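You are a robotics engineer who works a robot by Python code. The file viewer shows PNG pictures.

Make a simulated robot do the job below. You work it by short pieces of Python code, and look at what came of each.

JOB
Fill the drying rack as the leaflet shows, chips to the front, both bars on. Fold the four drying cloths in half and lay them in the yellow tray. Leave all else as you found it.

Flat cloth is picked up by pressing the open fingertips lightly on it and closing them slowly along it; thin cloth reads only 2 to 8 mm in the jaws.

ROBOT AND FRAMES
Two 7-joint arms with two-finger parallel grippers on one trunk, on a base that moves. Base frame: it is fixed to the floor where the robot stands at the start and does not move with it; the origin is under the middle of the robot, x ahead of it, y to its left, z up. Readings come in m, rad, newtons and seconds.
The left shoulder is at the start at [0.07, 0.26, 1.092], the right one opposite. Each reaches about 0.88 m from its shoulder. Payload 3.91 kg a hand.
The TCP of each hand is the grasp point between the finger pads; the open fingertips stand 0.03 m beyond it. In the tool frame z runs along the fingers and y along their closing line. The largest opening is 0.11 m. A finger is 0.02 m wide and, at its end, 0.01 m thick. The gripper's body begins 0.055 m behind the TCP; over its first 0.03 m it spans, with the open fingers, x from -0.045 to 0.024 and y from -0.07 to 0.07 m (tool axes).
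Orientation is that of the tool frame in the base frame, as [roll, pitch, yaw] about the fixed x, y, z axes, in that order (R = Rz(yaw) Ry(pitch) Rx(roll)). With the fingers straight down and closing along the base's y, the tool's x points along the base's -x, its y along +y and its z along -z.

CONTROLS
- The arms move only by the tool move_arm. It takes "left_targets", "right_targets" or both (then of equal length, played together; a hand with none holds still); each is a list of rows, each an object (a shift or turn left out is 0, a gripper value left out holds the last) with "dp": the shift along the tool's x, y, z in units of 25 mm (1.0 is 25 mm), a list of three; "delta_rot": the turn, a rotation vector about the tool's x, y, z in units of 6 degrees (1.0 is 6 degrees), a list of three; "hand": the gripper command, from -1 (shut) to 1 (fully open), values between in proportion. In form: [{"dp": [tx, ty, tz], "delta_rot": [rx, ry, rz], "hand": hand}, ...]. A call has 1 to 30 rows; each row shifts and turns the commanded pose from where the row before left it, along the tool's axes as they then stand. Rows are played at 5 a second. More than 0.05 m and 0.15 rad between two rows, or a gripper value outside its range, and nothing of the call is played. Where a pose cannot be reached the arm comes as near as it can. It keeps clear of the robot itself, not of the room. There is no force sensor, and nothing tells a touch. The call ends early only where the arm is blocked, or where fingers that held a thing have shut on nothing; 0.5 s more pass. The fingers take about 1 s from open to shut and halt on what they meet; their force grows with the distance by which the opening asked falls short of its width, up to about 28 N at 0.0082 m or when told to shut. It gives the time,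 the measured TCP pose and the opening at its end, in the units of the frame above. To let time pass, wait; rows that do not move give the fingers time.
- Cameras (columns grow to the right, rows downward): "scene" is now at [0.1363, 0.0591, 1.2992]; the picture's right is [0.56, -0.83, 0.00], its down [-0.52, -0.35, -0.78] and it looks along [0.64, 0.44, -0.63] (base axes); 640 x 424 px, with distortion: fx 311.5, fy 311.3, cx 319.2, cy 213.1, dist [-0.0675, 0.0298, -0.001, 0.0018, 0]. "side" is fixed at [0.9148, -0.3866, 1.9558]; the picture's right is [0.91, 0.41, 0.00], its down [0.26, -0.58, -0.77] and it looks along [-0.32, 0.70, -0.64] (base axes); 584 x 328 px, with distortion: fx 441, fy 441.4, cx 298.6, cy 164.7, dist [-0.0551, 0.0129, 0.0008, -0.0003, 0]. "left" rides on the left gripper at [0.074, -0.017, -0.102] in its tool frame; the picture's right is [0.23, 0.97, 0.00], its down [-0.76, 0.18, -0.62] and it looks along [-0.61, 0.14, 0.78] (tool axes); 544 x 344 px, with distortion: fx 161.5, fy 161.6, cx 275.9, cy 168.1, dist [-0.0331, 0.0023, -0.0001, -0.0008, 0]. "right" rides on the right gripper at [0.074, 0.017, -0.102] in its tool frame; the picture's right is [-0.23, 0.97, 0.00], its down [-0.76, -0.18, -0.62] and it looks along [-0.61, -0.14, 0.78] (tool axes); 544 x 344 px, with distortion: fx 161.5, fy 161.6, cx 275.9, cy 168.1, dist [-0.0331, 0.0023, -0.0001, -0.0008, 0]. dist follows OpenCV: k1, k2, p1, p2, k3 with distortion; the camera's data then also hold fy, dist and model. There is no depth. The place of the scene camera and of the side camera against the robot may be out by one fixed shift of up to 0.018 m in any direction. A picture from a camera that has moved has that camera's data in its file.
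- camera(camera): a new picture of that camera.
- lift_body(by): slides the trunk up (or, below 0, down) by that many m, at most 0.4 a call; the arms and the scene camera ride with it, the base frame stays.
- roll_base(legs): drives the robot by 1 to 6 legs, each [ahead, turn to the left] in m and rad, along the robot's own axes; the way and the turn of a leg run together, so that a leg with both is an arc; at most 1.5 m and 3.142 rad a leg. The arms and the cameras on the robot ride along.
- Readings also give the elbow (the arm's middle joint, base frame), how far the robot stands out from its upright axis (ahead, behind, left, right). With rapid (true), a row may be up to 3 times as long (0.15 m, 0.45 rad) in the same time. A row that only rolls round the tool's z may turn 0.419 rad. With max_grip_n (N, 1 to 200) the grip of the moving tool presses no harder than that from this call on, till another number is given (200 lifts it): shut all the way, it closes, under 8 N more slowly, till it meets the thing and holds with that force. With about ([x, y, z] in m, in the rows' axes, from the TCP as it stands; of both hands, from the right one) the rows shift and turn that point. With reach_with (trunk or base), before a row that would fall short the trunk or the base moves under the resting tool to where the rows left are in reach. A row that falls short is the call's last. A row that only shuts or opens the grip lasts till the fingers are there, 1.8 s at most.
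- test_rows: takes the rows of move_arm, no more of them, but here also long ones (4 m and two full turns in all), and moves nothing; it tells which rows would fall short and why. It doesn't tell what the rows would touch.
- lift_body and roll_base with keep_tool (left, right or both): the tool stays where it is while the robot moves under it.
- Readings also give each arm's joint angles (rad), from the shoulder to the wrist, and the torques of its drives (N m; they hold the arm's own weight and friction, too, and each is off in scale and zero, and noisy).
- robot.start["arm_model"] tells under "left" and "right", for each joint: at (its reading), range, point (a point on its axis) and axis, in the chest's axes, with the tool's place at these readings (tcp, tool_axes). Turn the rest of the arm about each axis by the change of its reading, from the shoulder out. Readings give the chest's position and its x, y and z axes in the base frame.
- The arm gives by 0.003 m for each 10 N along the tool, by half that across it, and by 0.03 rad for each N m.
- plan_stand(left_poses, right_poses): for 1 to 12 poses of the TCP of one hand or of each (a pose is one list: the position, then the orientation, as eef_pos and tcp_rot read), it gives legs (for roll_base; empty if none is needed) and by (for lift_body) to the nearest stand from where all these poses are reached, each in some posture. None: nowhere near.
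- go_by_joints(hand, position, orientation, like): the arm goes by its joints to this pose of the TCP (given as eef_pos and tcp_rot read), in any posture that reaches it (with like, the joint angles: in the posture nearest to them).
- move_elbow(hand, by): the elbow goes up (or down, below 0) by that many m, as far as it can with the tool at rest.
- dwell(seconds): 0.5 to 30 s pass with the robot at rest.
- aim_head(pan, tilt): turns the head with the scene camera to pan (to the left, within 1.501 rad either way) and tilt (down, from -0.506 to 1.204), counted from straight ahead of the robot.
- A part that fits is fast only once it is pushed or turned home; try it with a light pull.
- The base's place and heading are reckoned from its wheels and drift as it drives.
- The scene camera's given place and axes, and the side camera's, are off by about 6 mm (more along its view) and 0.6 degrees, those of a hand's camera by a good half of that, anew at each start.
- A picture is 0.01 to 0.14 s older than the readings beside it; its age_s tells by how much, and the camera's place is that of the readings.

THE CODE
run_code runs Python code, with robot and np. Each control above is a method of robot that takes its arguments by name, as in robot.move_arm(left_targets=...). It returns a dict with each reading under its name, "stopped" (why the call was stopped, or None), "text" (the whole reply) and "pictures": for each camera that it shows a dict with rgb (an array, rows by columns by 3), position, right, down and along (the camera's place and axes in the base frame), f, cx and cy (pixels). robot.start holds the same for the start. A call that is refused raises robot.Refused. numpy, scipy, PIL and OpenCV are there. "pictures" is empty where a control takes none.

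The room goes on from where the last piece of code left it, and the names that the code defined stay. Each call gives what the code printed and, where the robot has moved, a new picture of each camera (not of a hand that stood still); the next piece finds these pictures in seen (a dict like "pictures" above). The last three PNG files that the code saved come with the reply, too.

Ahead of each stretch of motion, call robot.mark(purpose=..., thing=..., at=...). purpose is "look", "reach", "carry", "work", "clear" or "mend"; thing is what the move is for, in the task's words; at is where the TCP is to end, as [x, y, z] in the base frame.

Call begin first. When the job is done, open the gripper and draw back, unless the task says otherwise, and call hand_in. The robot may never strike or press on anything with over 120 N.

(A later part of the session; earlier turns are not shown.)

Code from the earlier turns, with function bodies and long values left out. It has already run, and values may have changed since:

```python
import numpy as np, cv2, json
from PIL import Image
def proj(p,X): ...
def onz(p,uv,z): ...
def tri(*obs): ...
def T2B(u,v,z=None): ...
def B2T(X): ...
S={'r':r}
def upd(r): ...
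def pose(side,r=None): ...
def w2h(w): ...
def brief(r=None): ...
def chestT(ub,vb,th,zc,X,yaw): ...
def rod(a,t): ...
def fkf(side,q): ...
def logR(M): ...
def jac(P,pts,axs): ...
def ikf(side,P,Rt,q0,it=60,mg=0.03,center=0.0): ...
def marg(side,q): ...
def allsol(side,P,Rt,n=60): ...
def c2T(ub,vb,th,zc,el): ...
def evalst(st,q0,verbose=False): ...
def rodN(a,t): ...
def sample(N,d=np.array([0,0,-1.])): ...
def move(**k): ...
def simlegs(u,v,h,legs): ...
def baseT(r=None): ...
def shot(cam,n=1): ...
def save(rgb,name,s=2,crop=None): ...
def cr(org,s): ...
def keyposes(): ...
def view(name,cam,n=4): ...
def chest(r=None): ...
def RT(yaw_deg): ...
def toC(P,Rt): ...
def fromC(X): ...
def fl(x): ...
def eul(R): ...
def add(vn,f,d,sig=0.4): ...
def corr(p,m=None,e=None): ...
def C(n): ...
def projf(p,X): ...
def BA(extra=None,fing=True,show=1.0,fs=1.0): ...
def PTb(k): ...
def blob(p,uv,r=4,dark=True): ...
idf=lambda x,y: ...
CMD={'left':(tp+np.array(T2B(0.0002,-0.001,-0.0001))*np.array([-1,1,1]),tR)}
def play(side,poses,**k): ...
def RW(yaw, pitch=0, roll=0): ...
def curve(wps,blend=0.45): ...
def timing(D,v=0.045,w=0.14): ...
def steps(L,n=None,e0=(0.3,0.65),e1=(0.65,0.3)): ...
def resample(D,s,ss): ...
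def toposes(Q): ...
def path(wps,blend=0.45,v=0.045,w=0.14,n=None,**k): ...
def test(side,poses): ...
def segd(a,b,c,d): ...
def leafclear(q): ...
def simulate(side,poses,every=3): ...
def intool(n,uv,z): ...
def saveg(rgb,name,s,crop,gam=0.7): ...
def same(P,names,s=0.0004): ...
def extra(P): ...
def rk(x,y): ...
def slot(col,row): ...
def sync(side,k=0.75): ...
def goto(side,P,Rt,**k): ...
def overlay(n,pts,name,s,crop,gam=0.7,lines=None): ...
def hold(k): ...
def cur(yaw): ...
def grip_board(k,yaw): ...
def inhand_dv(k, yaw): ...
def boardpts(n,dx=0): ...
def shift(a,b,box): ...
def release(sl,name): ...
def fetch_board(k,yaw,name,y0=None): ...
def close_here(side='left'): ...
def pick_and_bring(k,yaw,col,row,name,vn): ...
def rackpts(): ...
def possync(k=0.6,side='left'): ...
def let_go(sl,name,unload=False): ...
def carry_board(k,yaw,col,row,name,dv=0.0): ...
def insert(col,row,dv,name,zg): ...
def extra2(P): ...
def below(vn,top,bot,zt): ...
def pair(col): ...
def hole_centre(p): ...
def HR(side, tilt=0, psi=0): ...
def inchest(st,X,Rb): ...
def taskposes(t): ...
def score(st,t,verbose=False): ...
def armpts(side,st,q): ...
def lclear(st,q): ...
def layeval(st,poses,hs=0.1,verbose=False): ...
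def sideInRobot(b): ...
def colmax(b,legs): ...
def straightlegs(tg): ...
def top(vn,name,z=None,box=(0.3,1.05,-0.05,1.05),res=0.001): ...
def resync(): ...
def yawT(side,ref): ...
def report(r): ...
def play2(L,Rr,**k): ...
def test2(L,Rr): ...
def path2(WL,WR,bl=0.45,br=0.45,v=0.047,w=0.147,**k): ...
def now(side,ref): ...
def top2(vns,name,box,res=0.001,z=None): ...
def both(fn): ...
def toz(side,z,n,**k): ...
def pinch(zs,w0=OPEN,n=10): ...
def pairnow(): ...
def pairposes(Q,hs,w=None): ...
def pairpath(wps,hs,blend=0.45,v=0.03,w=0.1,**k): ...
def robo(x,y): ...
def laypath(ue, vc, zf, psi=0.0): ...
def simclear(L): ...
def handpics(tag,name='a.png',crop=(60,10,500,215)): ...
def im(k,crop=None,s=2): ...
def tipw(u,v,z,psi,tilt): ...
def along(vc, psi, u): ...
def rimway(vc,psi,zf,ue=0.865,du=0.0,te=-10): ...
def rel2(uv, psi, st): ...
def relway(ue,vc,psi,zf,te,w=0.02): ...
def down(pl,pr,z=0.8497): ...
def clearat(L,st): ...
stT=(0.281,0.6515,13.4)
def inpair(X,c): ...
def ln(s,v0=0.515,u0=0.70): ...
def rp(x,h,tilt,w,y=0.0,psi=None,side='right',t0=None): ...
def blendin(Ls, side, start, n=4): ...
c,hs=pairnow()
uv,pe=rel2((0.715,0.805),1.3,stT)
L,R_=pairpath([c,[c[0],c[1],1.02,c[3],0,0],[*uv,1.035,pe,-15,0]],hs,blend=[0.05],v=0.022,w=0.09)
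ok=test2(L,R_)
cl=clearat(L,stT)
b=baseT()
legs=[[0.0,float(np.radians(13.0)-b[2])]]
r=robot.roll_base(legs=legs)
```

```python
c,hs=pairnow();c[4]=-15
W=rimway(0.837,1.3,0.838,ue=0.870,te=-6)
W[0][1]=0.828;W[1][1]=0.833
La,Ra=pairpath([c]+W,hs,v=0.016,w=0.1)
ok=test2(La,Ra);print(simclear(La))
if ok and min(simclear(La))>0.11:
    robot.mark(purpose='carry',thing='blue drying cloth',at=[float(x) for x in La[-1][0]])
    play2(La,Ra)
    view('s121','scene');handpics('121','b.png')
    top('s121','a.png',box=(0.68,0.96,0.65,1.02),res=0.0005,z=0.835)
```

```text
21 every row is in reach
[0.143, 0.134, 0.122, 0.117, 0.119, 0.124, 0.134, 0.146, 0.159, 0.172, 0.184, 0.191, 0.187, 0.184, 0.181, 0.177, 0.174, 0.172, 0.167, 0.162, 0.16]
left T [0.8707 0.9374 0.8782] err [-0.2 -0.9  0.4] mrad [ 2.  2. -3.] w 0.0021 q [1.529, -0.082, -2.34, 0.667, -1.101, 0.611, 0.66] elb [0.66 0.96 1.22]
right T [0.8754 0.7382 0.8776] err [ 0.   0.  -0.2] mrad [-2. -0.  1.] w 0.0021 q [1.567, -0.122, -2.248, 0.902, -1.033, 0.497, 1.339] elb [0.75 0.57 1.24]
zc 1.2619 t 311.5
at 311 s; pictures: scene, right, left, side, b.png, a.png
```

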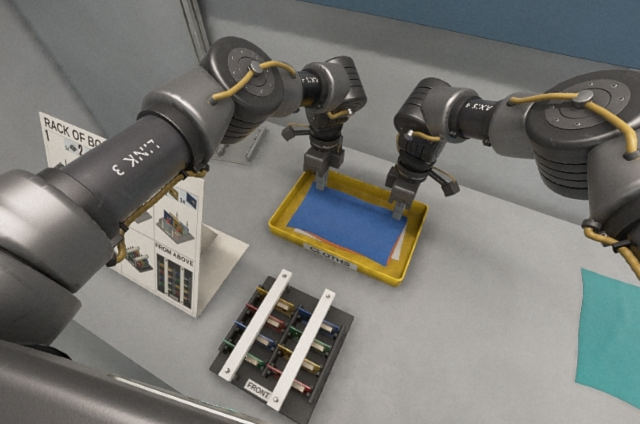

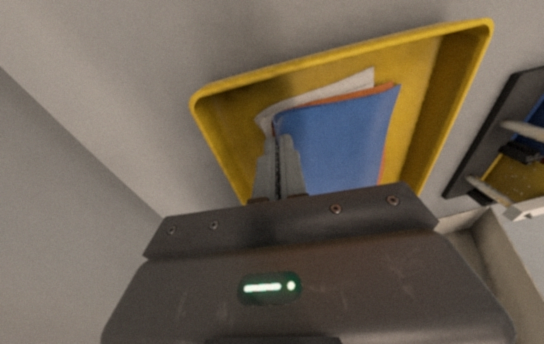

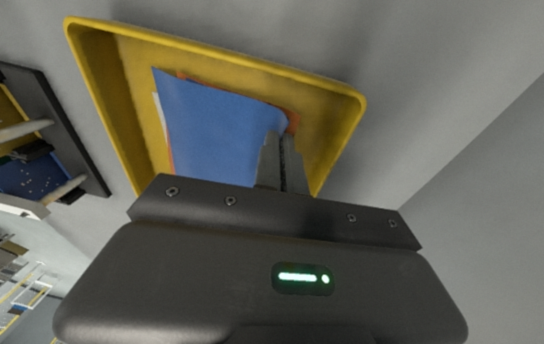

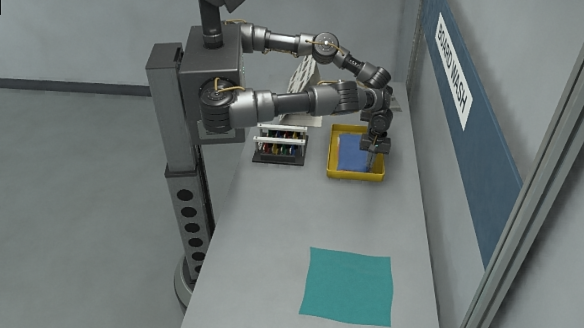

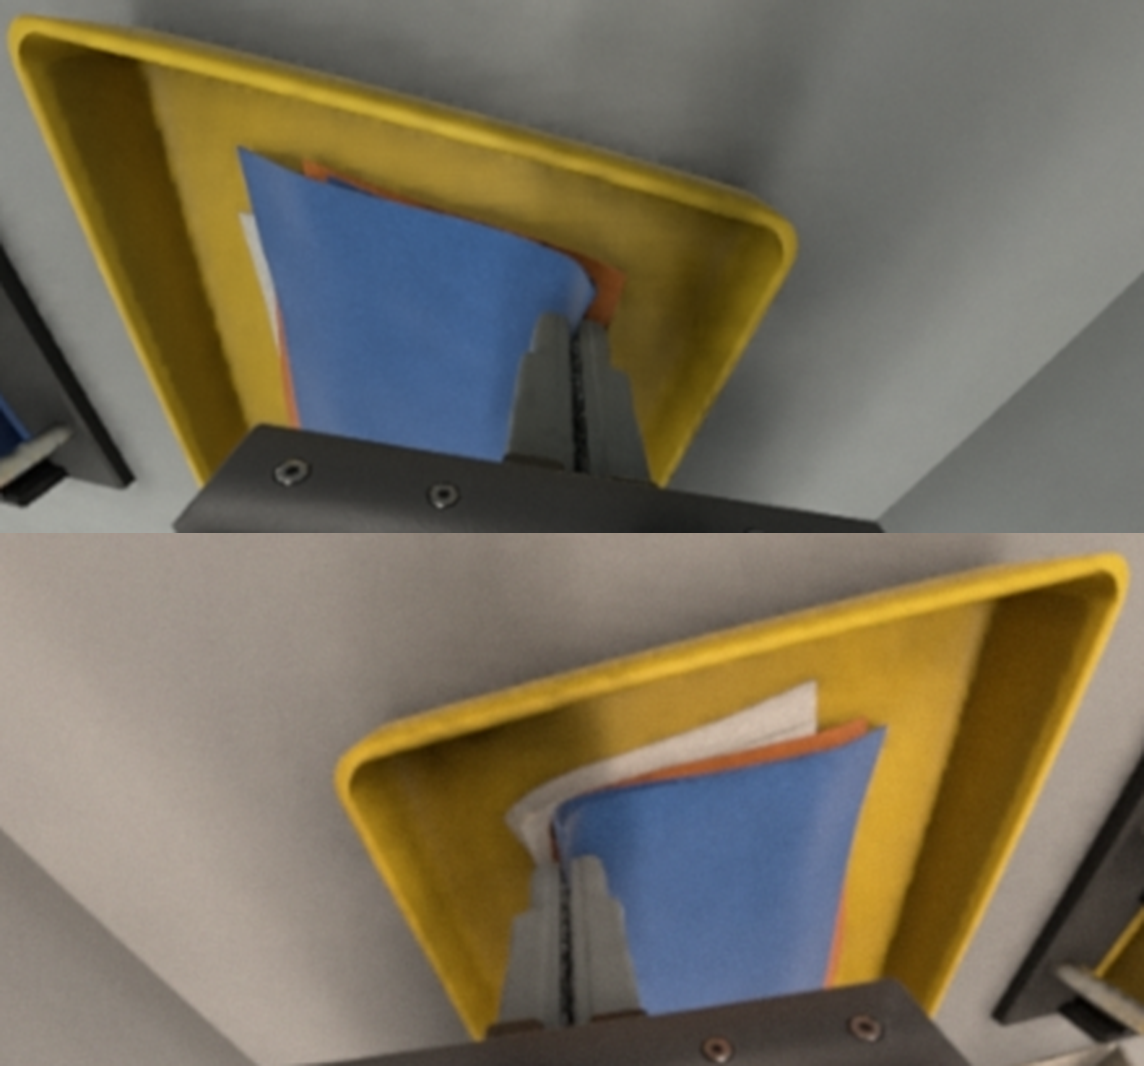

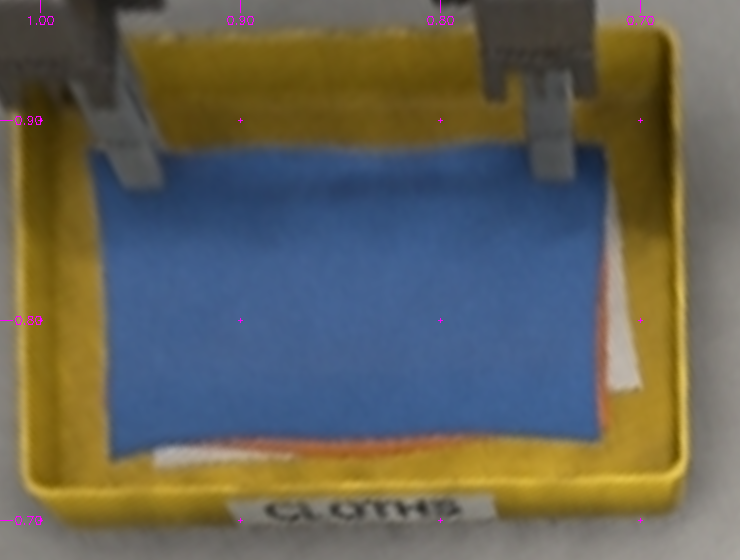

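```python
f=lambda x,y,r=False:(60+x/2.6,10+(y-(533 if r else 0))/2.6)
for z in(0.83,0.835):
    print(z,[np.round(B2T(onz(C('l121'),f(*p),z)),3) for p in[(238,147),(328,180),(303,161)]],[np.round(B2T(onz(C('r121'),f(*p,True),z)),3) for p in[(886,726),(864,720)]])
Image.fromarray(np.vstack([im('l121',(135,50,315,140),7),im('r121',(240,55,420,145),7)])).save('a.png')
```

```text
0.83 [array([0.742, 0.966, 0.83 ]), array([0.773, 0.963, 0.83 ]), array([0.765, 0.967, 0.83 ])] [array([0.748, 0.716, 0.83 ]), array([0.757, 0.713, 0.83 ])]
0.835 [array([0.746, 0.967, 0.835]), array([0.776, 0.965, 0.835]), array([0.768, 0.968, 0.835])] [array([0.752, 0.715, 0.835]), array([0.76 , 0.711, 0.835])]
at 311 s; pictures: a.png
```

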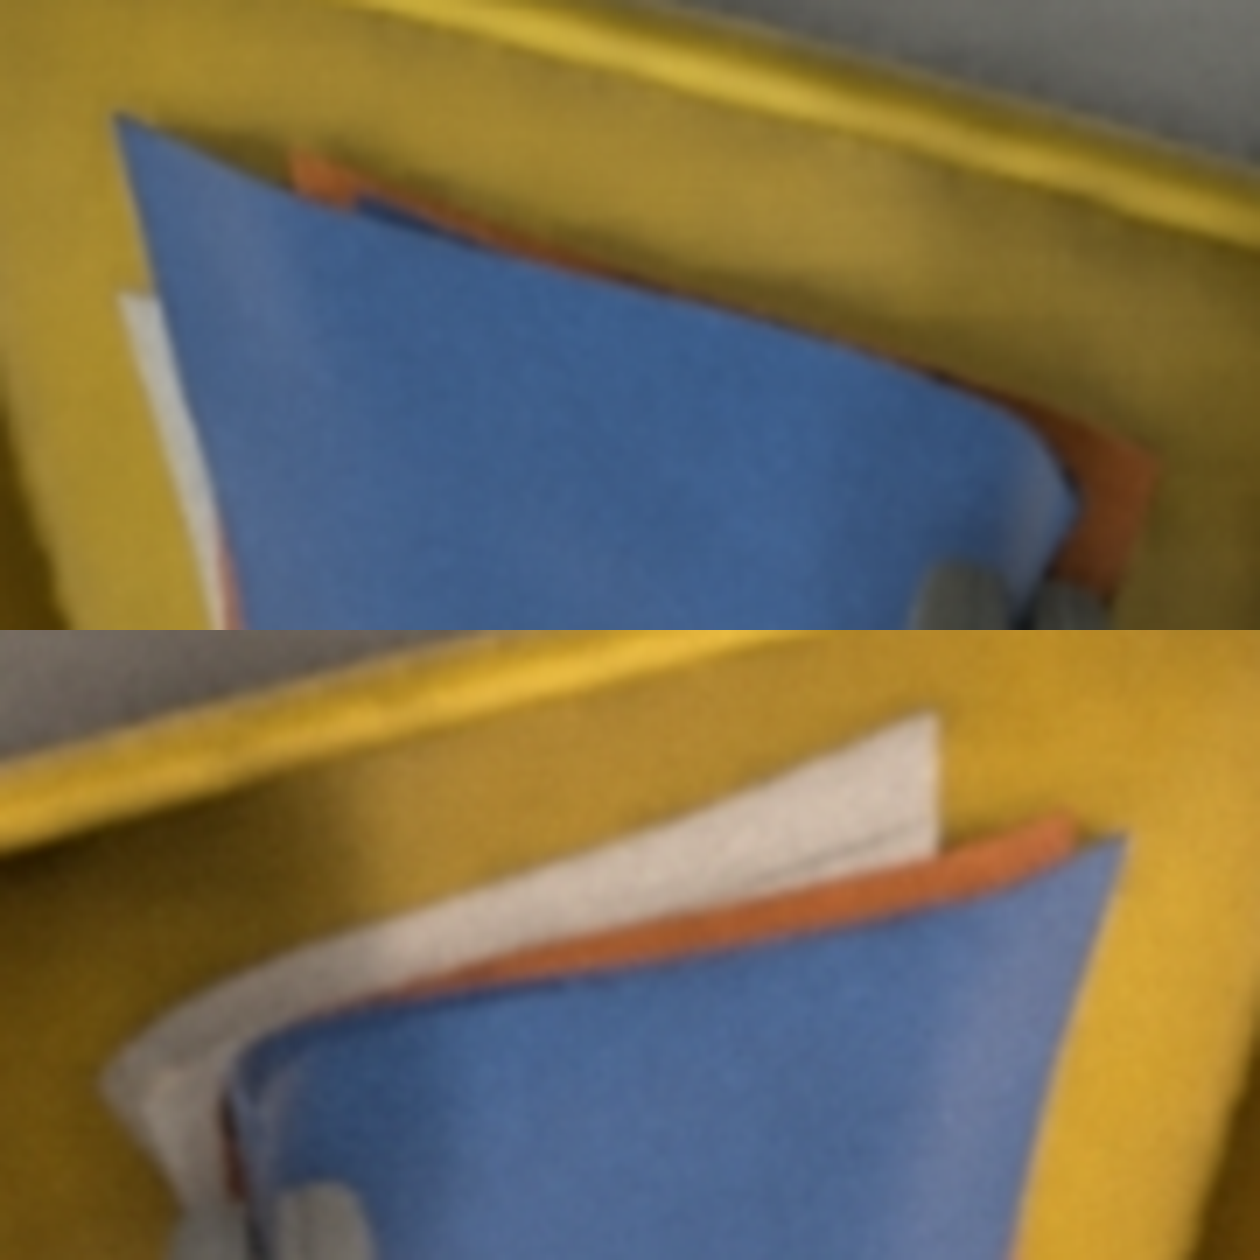

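```python
def evalst(st,kind,verbose=False):
    st4=(st[0],st[1],np.radians(st[2]),1.262);out={}
    if kind=='tray':
        W=[[0.715,0.805,1.035,1.3,-15,0]]+rimway(0.837,1.3,0.845,ue=0.87,te=-6)+[tipw(0.887,0.837,0.89,1.3,0)]
    else: W=[[0.829,0.188,z,-1.0,0,0] for z in(0.96,0.85,1.02)]
    cl=9
    for side,sg in(('left',1),('right',-1)):
        q=np.array(S['r'][side+'_joint angles']);m4=9;mm=9;ee=0
        for w in W:
            P,Rt=inchest(st4,[w[0]-sg*0.1*np.sin(np.radians(w[3])),w[1]+sg*0.1,w[2]],HR(side,w[4],w[3]))
            q,e,er,pts=ikf(side,P,Rt,q,it=40,center=0.3);m4=min(m4,q[3]);mm=min(mm,marg(side,q));ee=max(ee,e)
            if side=='left':cl=min(cl,lclear(st4,q))
        out[side]=(round(float(m4),2),round(float(mm),2),round(float(ee),4))
    return out,round(float(cl),3)
print('now',evalst((0.278,0.655,13.6),'tray'))
for u,v in[(0.32,0.53),(0.32,0.56),(0.32,0.58),(0.31,0.55)]:
    for h in(-22,-28):print(u,v,h,evalst((u,v,h),'green'))
    for h in(12,17,22):print('   ',u,v,h,evalst((u,v,h),'tray'))
```

```text
now ({'left': (0.59, 0.2, 0.0), 'right': (0.84, 0.25, 0.0)}, 0.116)
0.32 0.53 -22 ({'left': (0.8, 0.16, 0.0), 'right': (0.9, 0.23, 0.0)}, 0.347)
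0.32 0.53 -28 ({'left': (1.05, 0.26, 0.0), 'right': (0.57, 0.22, 0.0)}, 0.353)
    0.32 0.53 12 ({'left': (0.92, 0.17, 0.0), 'right': (0.84, 0.03, 0.0614)}, 0.116)
    0.32 0.53 17 ({'left': (0.67, 0.18, 0.0), 'right': (0.67, 0.03, 0.0001)}, 0.116)
    0.32 0.53 22 ({'left': (0.51, 0.05, 0.0), 'right': (0.76, 0.22, 0.0)}, 0.116)
0.32 0.56 -22 ({'left': (0.65, 0.03, 0.0029), 'right': (0.8, 0.22, 0.0)}, 0.324)
0.32 0.56 -28 ({'left': (0.84, 0.23, 0.0), 'right': (0.48, 0.21, 0.0)}, 0.33)
    0.32 0.56 12 ({'left': (0.98, 0.19, 0.0), 'right': (0.71, 0.03, 0.0095)}, 0.116)
    0.32 0.56 17 ({'left': (0.75, 0.19, 0.0), 'right': (0.74, 0.16, 0.0)}, 0.116)
    0.32 0.56 22 ({'left': (0.54, 0.16, 0.0), 'right': (0.96, 0.26, 0.0)}, 0.116)
0.32 0.58 -22 ({'left': (0.74, 0.03, 0.0401), 'right': (0.71, 0.21, 0.0)}, 0.31)
0.32 0.58 -28 ({'left': (0.65, 0.13, 0.0), 'right': (0.45, 0.21, 0.0)}, 0.314)
    0.32 0.58 12 ({'left': (1.01, 0.21, 0.0), 'right': (0.65, 0.05, 0.0)}, 0.116)
    0.32 0.58 17 ({'left': (0.79, 0.2, 0.0), 'right': (0.88, 0.25, 0.0)}, 0.116)
    0.32 0.58 22 ({'left': (0.56, 0.19, 0.0), 'right': (1.08, 0.27, 0.0)}, 0.116)
0.31 0.55 -22 ({'left': (0.56, 0.03, 0.0), 'right': (0.73, 0.22, 0.0)}, 0.336)
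0.31 0.55 -28 ({'left': (0.86, 0.24, 0.0), 'right': (0.46, 0.21, 0.0)}, 0.341)
    0.31 0.55 12 ({'left': (0.87, 0.18, 0.0), 'right': (0.65, 0.03, 0.0378)}, 0.116)
    0.31 0.55 17 ({'left': (0.61, 0.18, 0.0), 'right': (0.61, 0.08, 0.0)}, 0.116)
    0.31 0.55 22 ({'left': (0.44, 0.03, 0.002), 'right': (0.83, 0.24, 0.0)}, 0.116)
at 311 s; pictures: none, as the robot has not moved
```

```python
from scipy.optimize import least_squares
b=baseT();stG=(0.325,0.53,-25.0);res=[]
for t1 in(0,-10,-20,-30,-40,-50,-60,-70):
    t2=np.radians(stG[2])-b[2]-np.radians(t1)
    f=lambda a:simlegs(*b,[[a[0],np.radians(t1)],[a[1],t2]])[:2]-np.array(stG[:2])
    a=least_squares(f,[-0.1,0.2]).x;lg=[[a[0],np.radians(t1)],[a[1],t2]];print(t1,np.round(lg,3).tolist(),colmax(b,lg),simlegs(*b,lg[:1]).round(3))
for hm in(-35,-42,-50):
    f=lambda a:simlegs(*b,[[a[0],0],[0,np.radians(hm)-b[2]],[a[1],np.radians(stG[2]-hm)]])[:2]-np.array(stG[:2])
    a=least_squares(f,[-0.1,0.2]).x;lg=[[a[0],0],[0,np.radians(hm)-b[2]],[a[1],np.radians(stG[2]-hm)]];print(hm,np.round(lg,3).tolist(),colmax(b,lg))
uv,pe=rel2((0.829,0.188),-1,stG);print(uv,pe)
print({k:S['r'][k] for k in S['r'] if 'stand' in k or 'out' in k})
```

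```text
0 [[-0.363, 0.0], [0.41, -0.672]] 0.312 [-0.075  0.57   0.235]
-10 [[-0.346, -0.175], [0.4, -0.497]] 0.312 [-0.064  0.604  0.061]
-20 [[-0.328, -0.349], [0.389, -0.323]] 0.312 [-0.048  0.635 -0.114]
-30 [[-0.307, -0.524], [0.376, -0.148]] 0.312 [-0.026  0.663 -0.288]
-40 [[-0.285, -0.698], [0.361, 0.026]] 0.312 [ 0.     0.687 -0.463]
-50 [[-0.261, -0.873], [0.344, 0.201]] 0.312 [ 0.03   0.705 -0.637]
-60 [[-0.235, -1.047], [0.325, 0.376]] 0.312 [ 0.063  0.719 -0.812]
-70 [[-0.207, -1.222], [0.304, 0.55]] 0.312 [ 0.097  0.726 -0.986]
-35 [[-0.123, 0.0], [0.0, -0.846], [0.193, 0.175]] 0.312
-42 [[-0.107, 0.0], [0.0, -0.968], [0.182, 0.297]] 0.312
-50 [[-0.091, 0.0], [0.0, -1.108], [0.172, 0.436]] 0.312
[np.float64(0.8852282672213223), np.float64(0.7008831416741452)] 37.482425157551376
{"left joints allow a turn about the tool's z of": [3.84, -2.618], "right joints allow a turn about the tool's z of": [2.094, -4.538], 'stands out': [0.72, 0.28, 0.32, 0.32]}
at 311 s; pictures: none, as the robot has not moved
```

```python
c,hs=pairnow()
Wr=relway(0.870,0.837,1.3,0.838,-6)
Q=[Wr[0][:6]+[0.013],Wr[1],Wr[1]]
D=curve(Wr[1:]+[[0.884,0.825,0.955,4,0,0,0.035],[*uv,0.965,pe,0,0,0.05]],[0.45,0.45,0.04]);s=timing(D,0.03,0.11)
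Q=np.vstack([Q,resample(D,s,steps(s[-1],e0=(0.2,0.33,0.45,0.65,0.85)))])
L,R_=pairposes(Q,hs);ok=test2(L,R_);print(simclear(L))
if ok:
    robot.mark(purpose='clear',thing='blue drying cloth',at=[float(x) for x in L[-1][0]])
    play2(L,R_)
    view('s122','scene');view('l122','left',3)
    top2(['s122','l122'],'a.png',box=(0.68,0.96,0.65,1.02),res=0.0006,z=0.838)
    Image.fromarray(im('l122',(170,0,470,200),4)).save('b.png')
```

```text
15 every row is in reach
[0.152, 0.154, 0.154, 0.157, 0.161, 0.169, 0.181, 0.195, 0.202, 0.202, 0.201, 0.201, 0.201, 0.202, 0.203]
left T [0.8238 0.7805 0.9654] err [-0.5  0.2  0.4] mrad [ 3. -0. -2.] w 0.0491 q [1.698, -0.098, -1.963, 1.222, -1.23, 0.251, 1.758] elb [0.66 0.94 1.3 ]
right T [0.9459 0.6208 0.9657] err [-0.2 -0.6  0.7] mrad [ 0. -0. -0.] w 0.0493 q [1.761, 0.171, -2.224, 1.131, -1.07, 0.426, 0.585] elb [0.78 0.46 1.32]
zc 1.2626 t 314.9
at 315 s; pictures: scene, right, left, side, a.png, b.png
```

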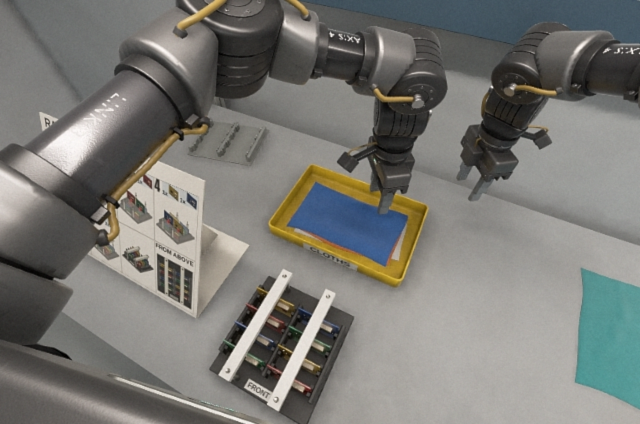

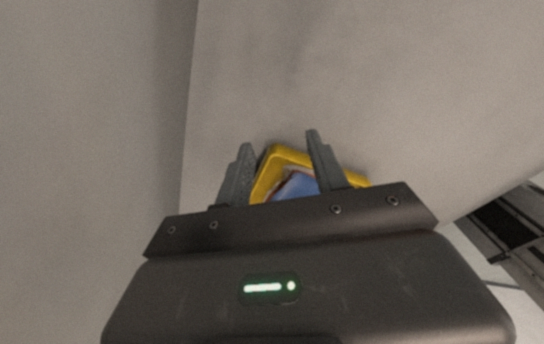

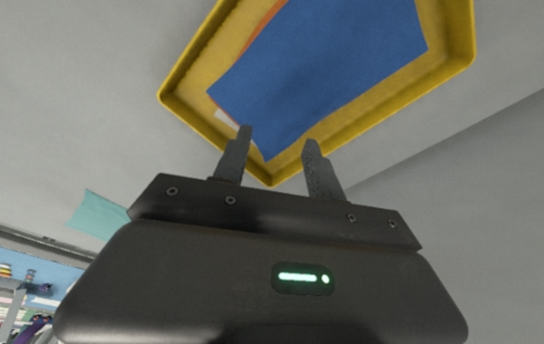

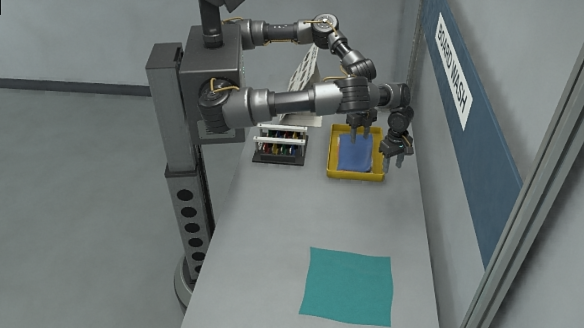

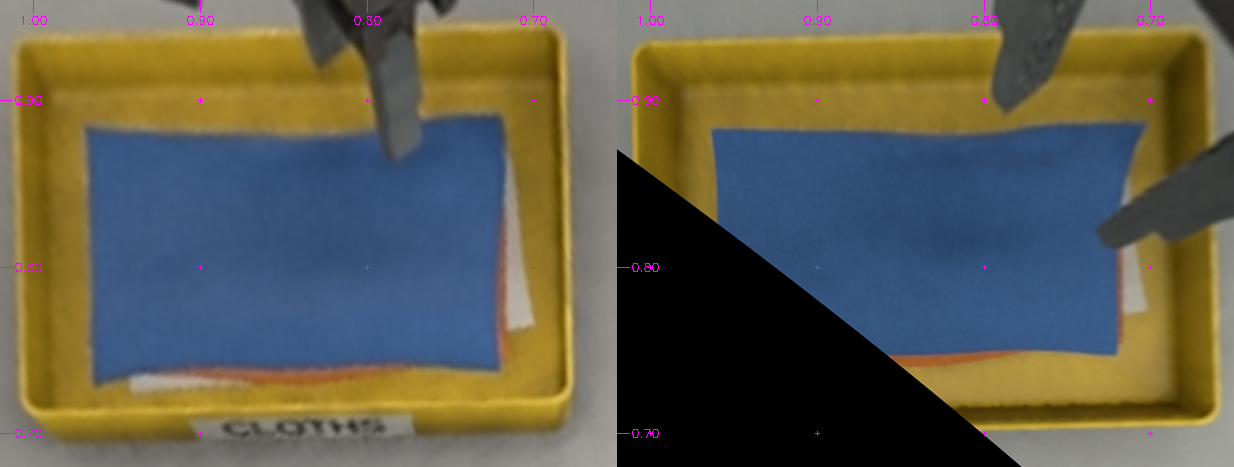

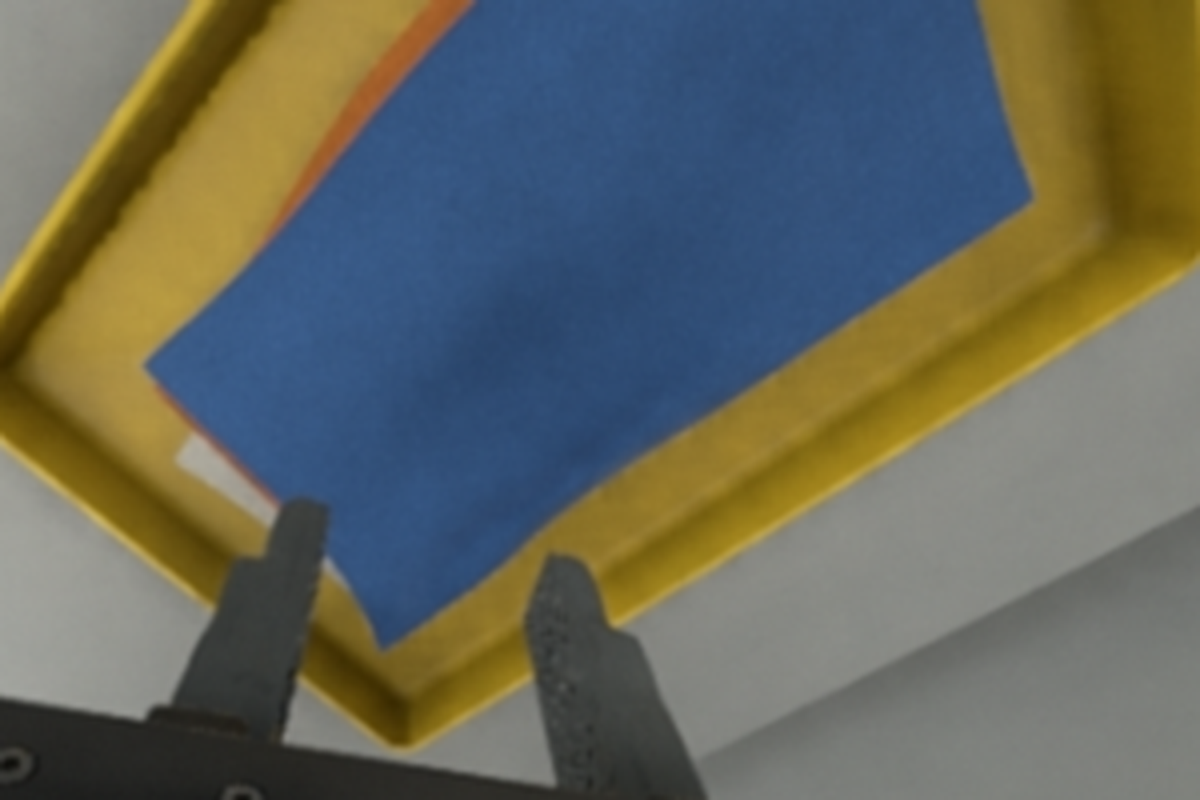

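```python
def pixof(vn,u,v,z):
    p=C(vn);return proj(p,T2B(u,v,z))
try:
    for nm,a,b_ in[('foldR',(0.891,0.719),(0.886,0.703)),('foldL',(0.884,0.969),(0.883,0.964)),('tailR',(0.738,0.720),(0.748,0.720))]:
        X,e=tri((C('s122'),np.ravel(pixof('s122',*a,0.838))[:2]),(C('l122'),np.ravel(pixof('l122',*b_,0.838))[:2]));print(nm,np.round(B2T(X),3),e)
except Exception as ex_:print(ex_)
b=baseT();hm=-42
f=lambda a:simlegs(*b,[[a[0],0],[0,np.radians(hm)-b[2]],[a[1],np.radians(stG[2]-hm)]])[:2]-np.array([0.323,0.53])
a=least_squares(f,[-0.1,0.2]).x;legs=[[float(a[0]),0.0],[0.0,float(np.radians(hm)-b[2])],[float(a[1]),float(np.radians(stG[2]-hm))]];print(legs,colmax(b,legs))
robot.mark(purpose='reach',thing='green drying cloth',at=[float(x) for x in T2B(0.83,0.288,0.965)])
r=robot.roll_base(legs=legs);upd(r);resync();brief(S['r']);print(baseT(),np.degrees(baseT()[2]),r['stopped'])
view('s123','scene');view('l123','left',3);view('r123','right',3)
top2(['s123'],'a.png',box=(0.65,0.99,0.02,0.36),res=0.0005)
top2(['l123','r123'],'b.png',box=(0.65,0.99,0.02,0.36),res=0.0005)
print(pairnow())
```

```text
foldR [0.871 0.718 0.865] [0.001, 0.001]
foldL [0.888 0.971 0.83 ] [0.0019, 0.0019]
tailR [0.746 0.718 0.828] [0.0029, 0.0029]
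[[-0.10847444742103778, 0.0], [0.0, -0.9683509959906051], [0.18127094412910516, 0.29670597283903605]] 0.31
t 320.2 base [0.152, 0.5994, -0.14] chest [0.1543, 0.5982, 1.2625] head [0.25, 0.948]
left [0.7083, 0.5196, 0.9637] T [0.8313 0.284  0.9637] [3.142, -0.002, 1.852] w 0.0491 q [1.696, -0.098, -1.962, 1.22, -1.232, 0.251, 1.756] elb [0.8061 0.5124 1.298 ]
right [0.7645, 0.3268, 0.9634] T [0.8272 0.0832 0.9634] [3.138, 0.002, -1.288] w 0.0493 q [1.758, 0.171, -2.222, 1.127, -1.07, 0.424, 0.583] elb [0.5966 0.0645 1.314 ]
[ 0.3243  0.5265 -0.4437] -25.421409131831524 None
([np.float64(0.8292566412021622), np.float64(0.18362086761070617), np.float64(0.96355), np.float64(-1.1489250019263912), 0, 0], np.float64(0.100412001274748))
at 320 s; pictures: scene, right, left, side, a.png, b.png
```

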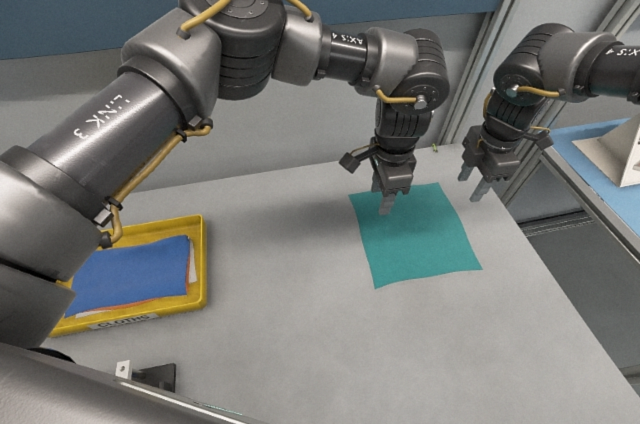

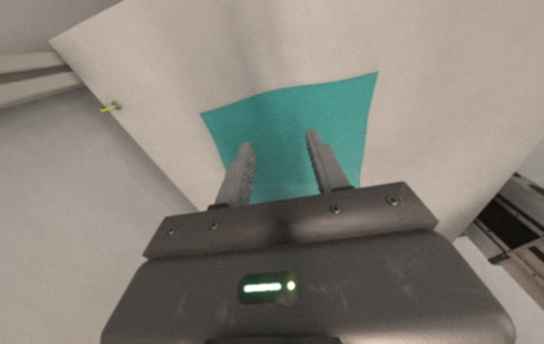

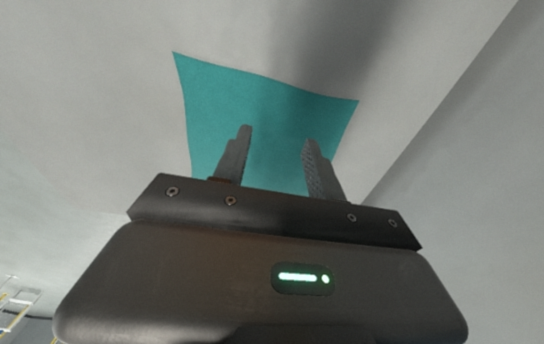

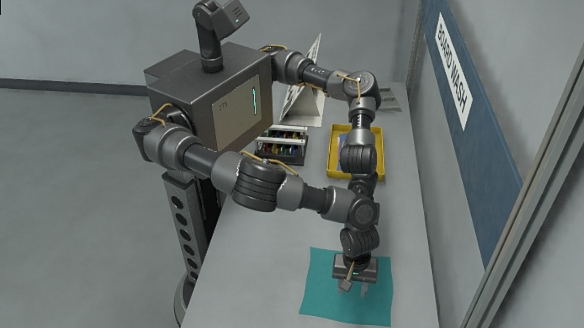

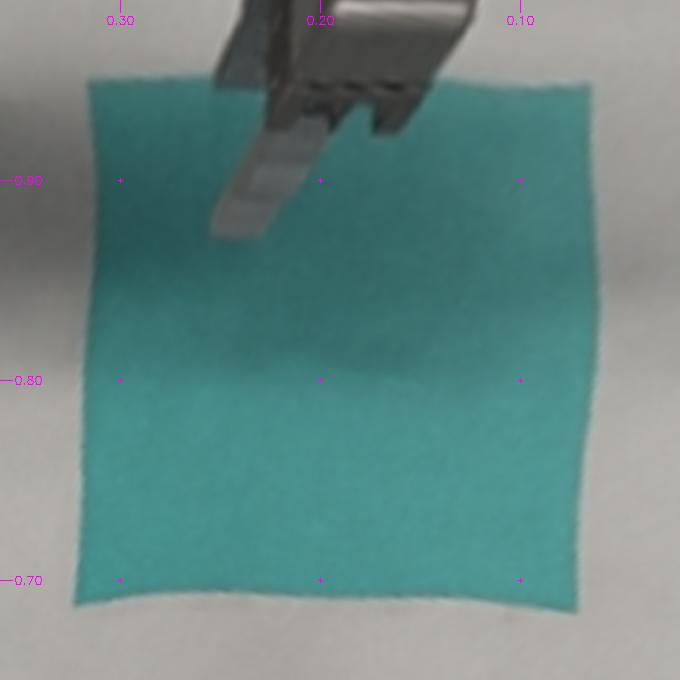

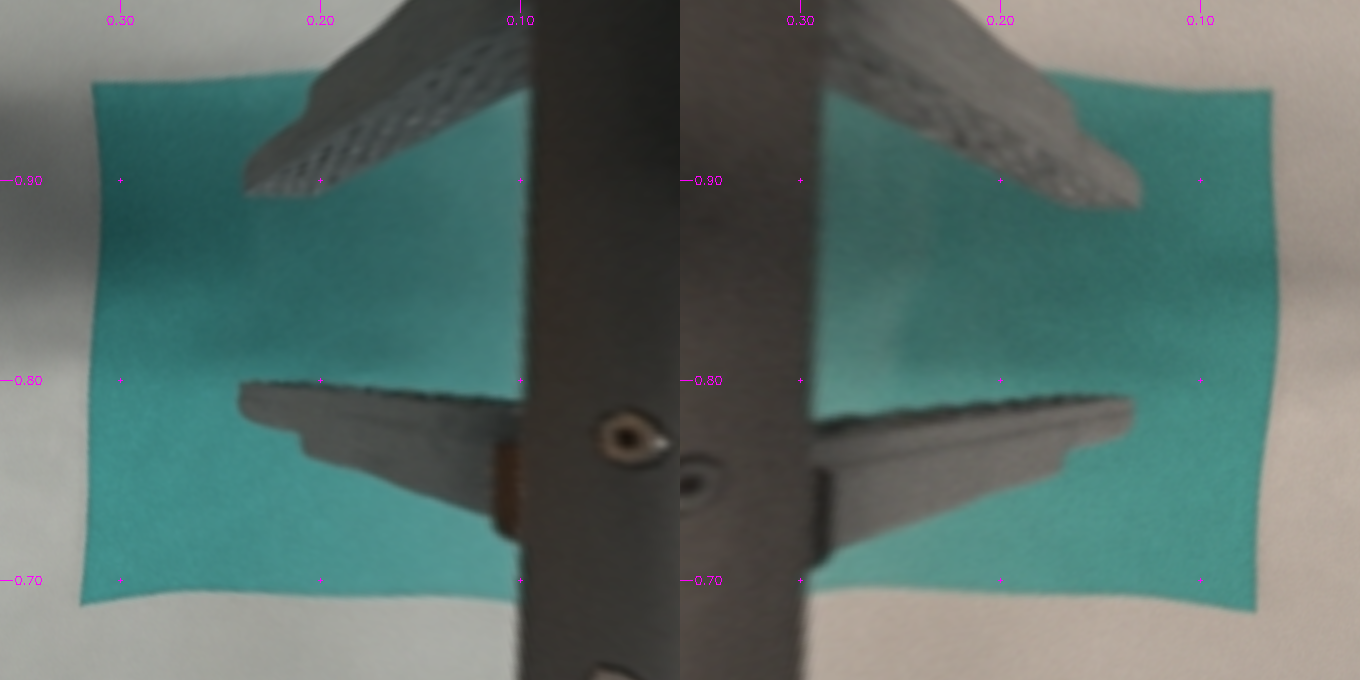

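```python
L,R_=down((0.8295,0.288),(0.8245,0.088),z=0.8498)
if test2(L,R_):
    robot.mark(purpose='reach',thing='green drying cloth',at=[float(x) for x in L[-1][0]])
    play2(L,R_)
    e=[pose(s)[0][2]-CMD[s][0][2] for s in('left','right')];print(e)
    view('l124','left',2);view('r124','right',2)
    if min(e)>0.0009 and max(e)<0.0032:
        pinch({'left':0.8498,'right':0.8498},w0=0.05,n=9)
    view('l125','left',2);view('r125','right',2);view('s125','scene')
    top2(['l124','r124'],'a.png',box=(0.65,0.99,0.02,0.36),res=0.0006)
    top2(['l125','r125'],'b.png',box=(0.65,0.99,0.02,0.36),res=0.0006)
```

```text
8 every row is in reach
left T [0.8275 0.2882 0.8519] err [-2.   0.2  2.1] mrad [ 2. -2.  3.] w 0.0491 q [1.485, -0.138, -2.058, 1.065, -1.112, 0.147, 1.676] elb [0.8  0.5  1.22]
right T [0.8226 0.0878 0.8515] err [-1.9 -0.2  1.7] mrad [ 2. -0.  4.] w 0.0493 q [1.522, 0.124, -2.213, 0.942, -0.997, 0.321, 0.51] elb [0.61 0.08 1.23]
zc 1.262 t 322.0
[np.float64(0.0020999999999999908), np.float64(0.0017000000000000348)]
left T [0.8273 0.2879 0.8518] err [-2.2 -0.1  2. ] mrad [3. 0. 3.] w 0.0 q [1.485, -0.141, -2.059, 1.058, -1.114, 0.15, 1.674] elb [0.8  0.5  1.22]
right T [0.8228 0.0883 0.8516] err [-1.7  0.3  1.8] mrad [-0. -0.  4.] w 0.0 q [1.522, 0.124, -2.211, 0.944, -0.997, 0.319, 0.511] elb [0.61 0.08 1.23]
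zc 1.262 t 326.6
at 327 s; pictures: scene, right, left, side, a.png, b.png
```

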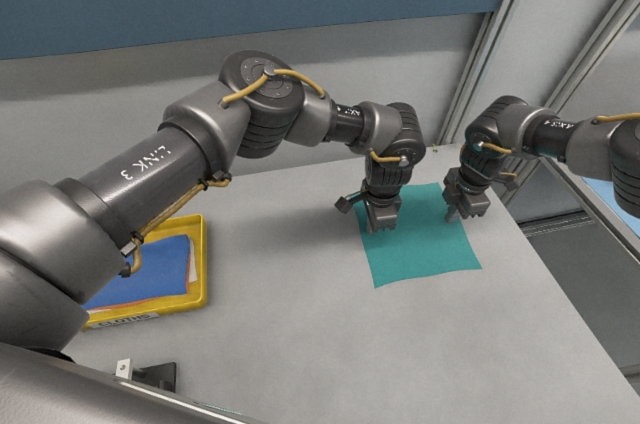

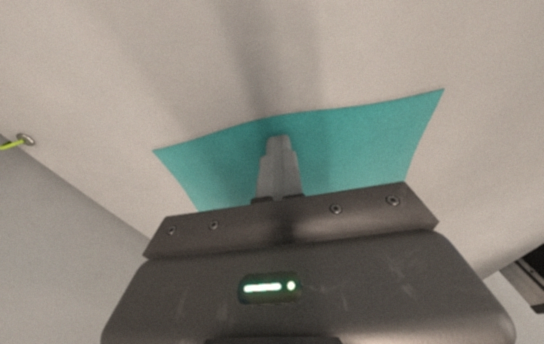

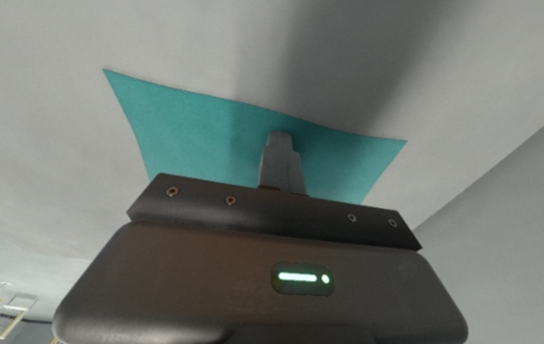

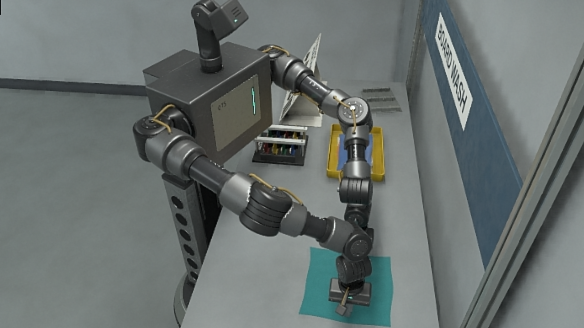

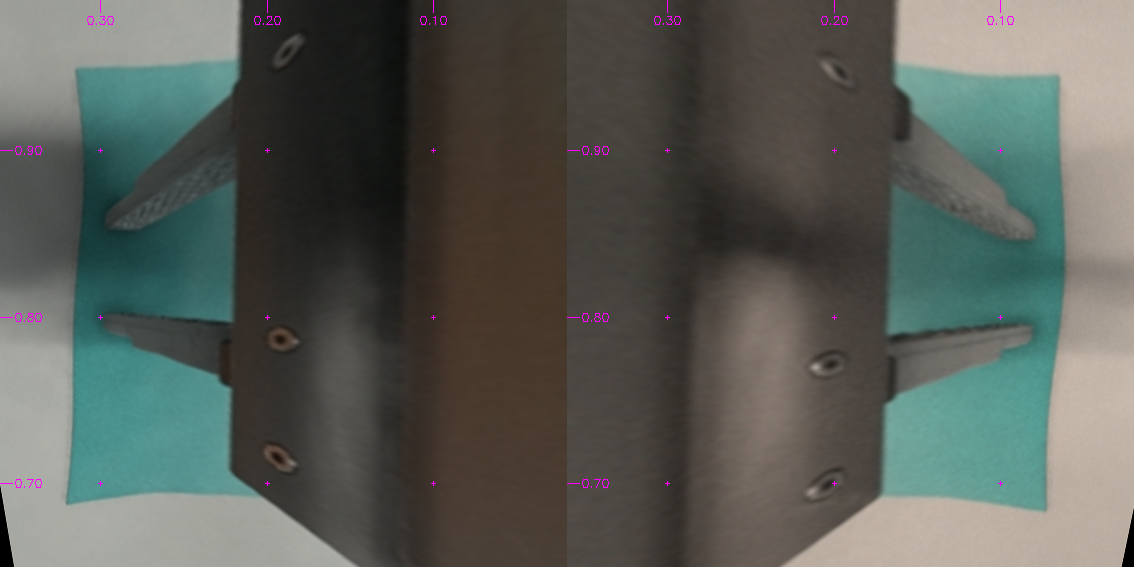

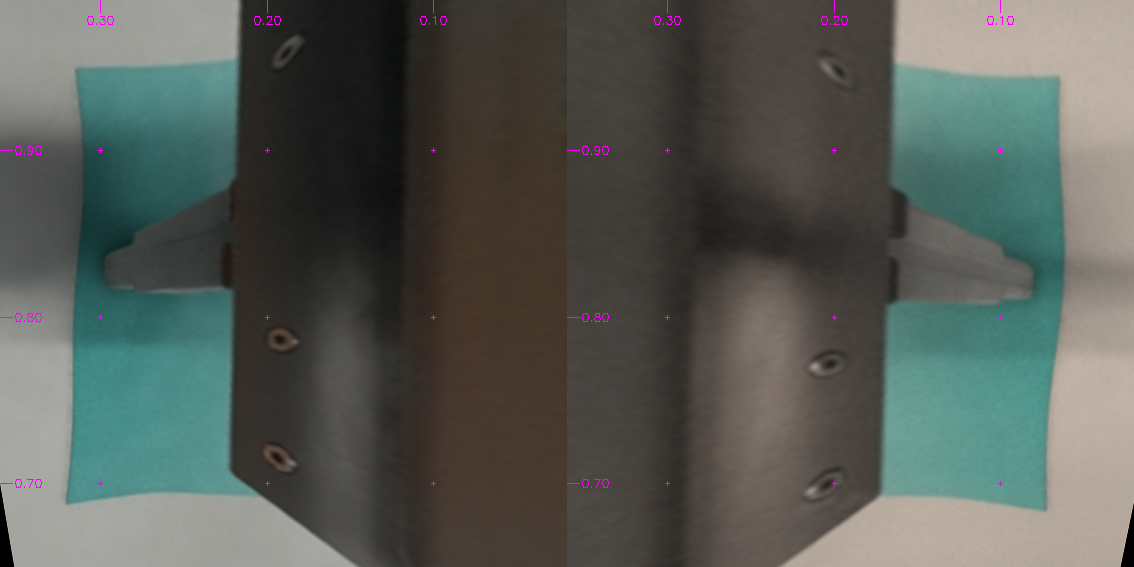

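```python
resync();ps=-1.43;out={}
for side,p in(('left',(0.8295,0.288)),('right',(0.8245,0.088))):
    R1=HR(side,0,ps)
    out[side]=[(T2B(*p,z),R1,w2h(w) if w else -1) for z,w in((0.855,0.012),(0.856,0.035),(0.856,0.05),(0.855,0.05),(0.852,0.05),(0.8498,0.05))]
robot.mark(purpose='mend',thing='green drying cloth',at=[float(x) for x in out['left'][-1][0]])
play2(out['left'],out['right'])
e=[pose(s)[0][2]-CMD[s][0][2] for s in('left','right')];print(e)
```

```text
left T [0.8296 0.2886 0.8516] err [0.1 0.6 1.8] mrad [-5. -0. -7.] w 0.0504 q [1.484, -0.134, -2.058, 1.058, -1.107, 0.148, 1.658] elb [0.8  0.5  1.22]
right T [0.8246 0.0879 0.8513] err [ 0.1 -0.1  1.5] mrad [-2. -2. -5.] w 0.0498 q [1.517, 0.115, -2.211, 0.923, -0.998, 0.325, 0.511] elb [0.61 0.08 1.22]
zc 1.2621 t 328.6
[np.float64(0.0018000000000000238), np.float64(0.0014999999999999458)]
at 329 s; pictures: scene, right, left, side
```

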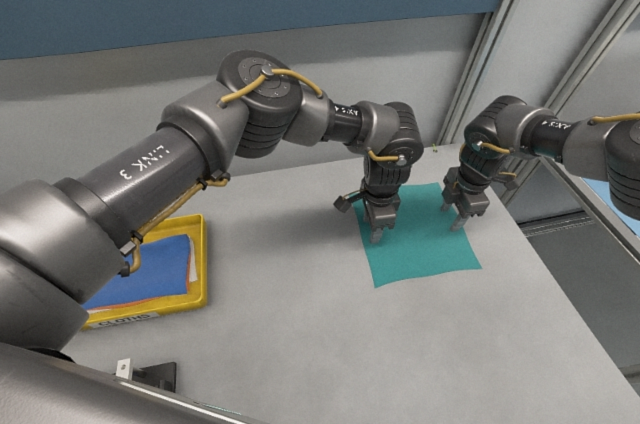

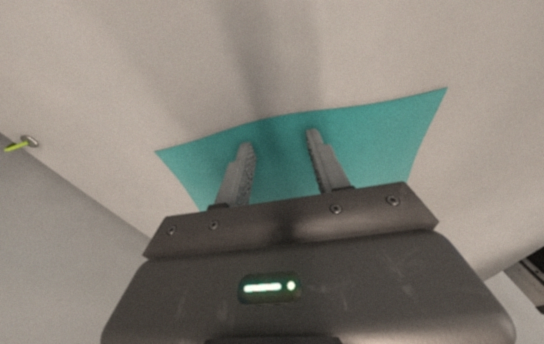

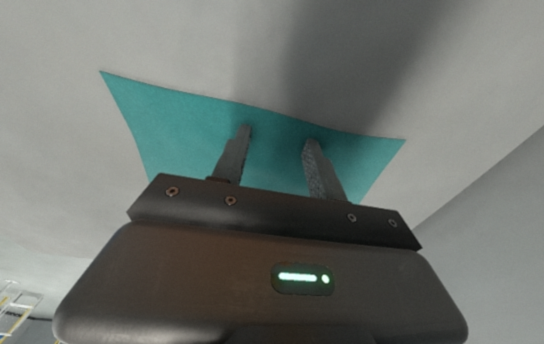

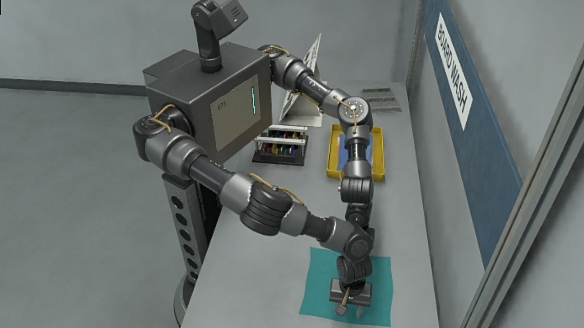

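```python
robot.mark(purpose='reach',thing='green drying cloth',at=[float(x) for x in CMD['left'][0]])
pinch({'left':0.8497,'right':0.8495},w0=0.05,n=9)
view('l126','left',2);view('r126','right',2);view('s126','scene')
top2(['l126','r126'],'b.png',box=(0.65,0.99,0.02,0.36),res=0.0006)
```

```text
left T [0.8296 0.2881 0.8516] err [0.1 0.1 1.9] mrad [-3. -7.  0.] w 0.0021 q [1.484, -0.138, -2.056, 1.056, -1.11, 0.143, 1.667] elb [0.8  0.5  1.22]
right T [0.8243 0.0888 0.8517] err [-0.2  0.8  2.2] mrad [-2. -5. -5.] w 0.0073 q [1.518, 0.12, -2.206, 0.934, -0.998, 0.316, 0.513] elb [0.61 0.08 1.22]
zc 1.262 t 337.4
at 337 s; pictures: scene, right, left, side, b.png
```

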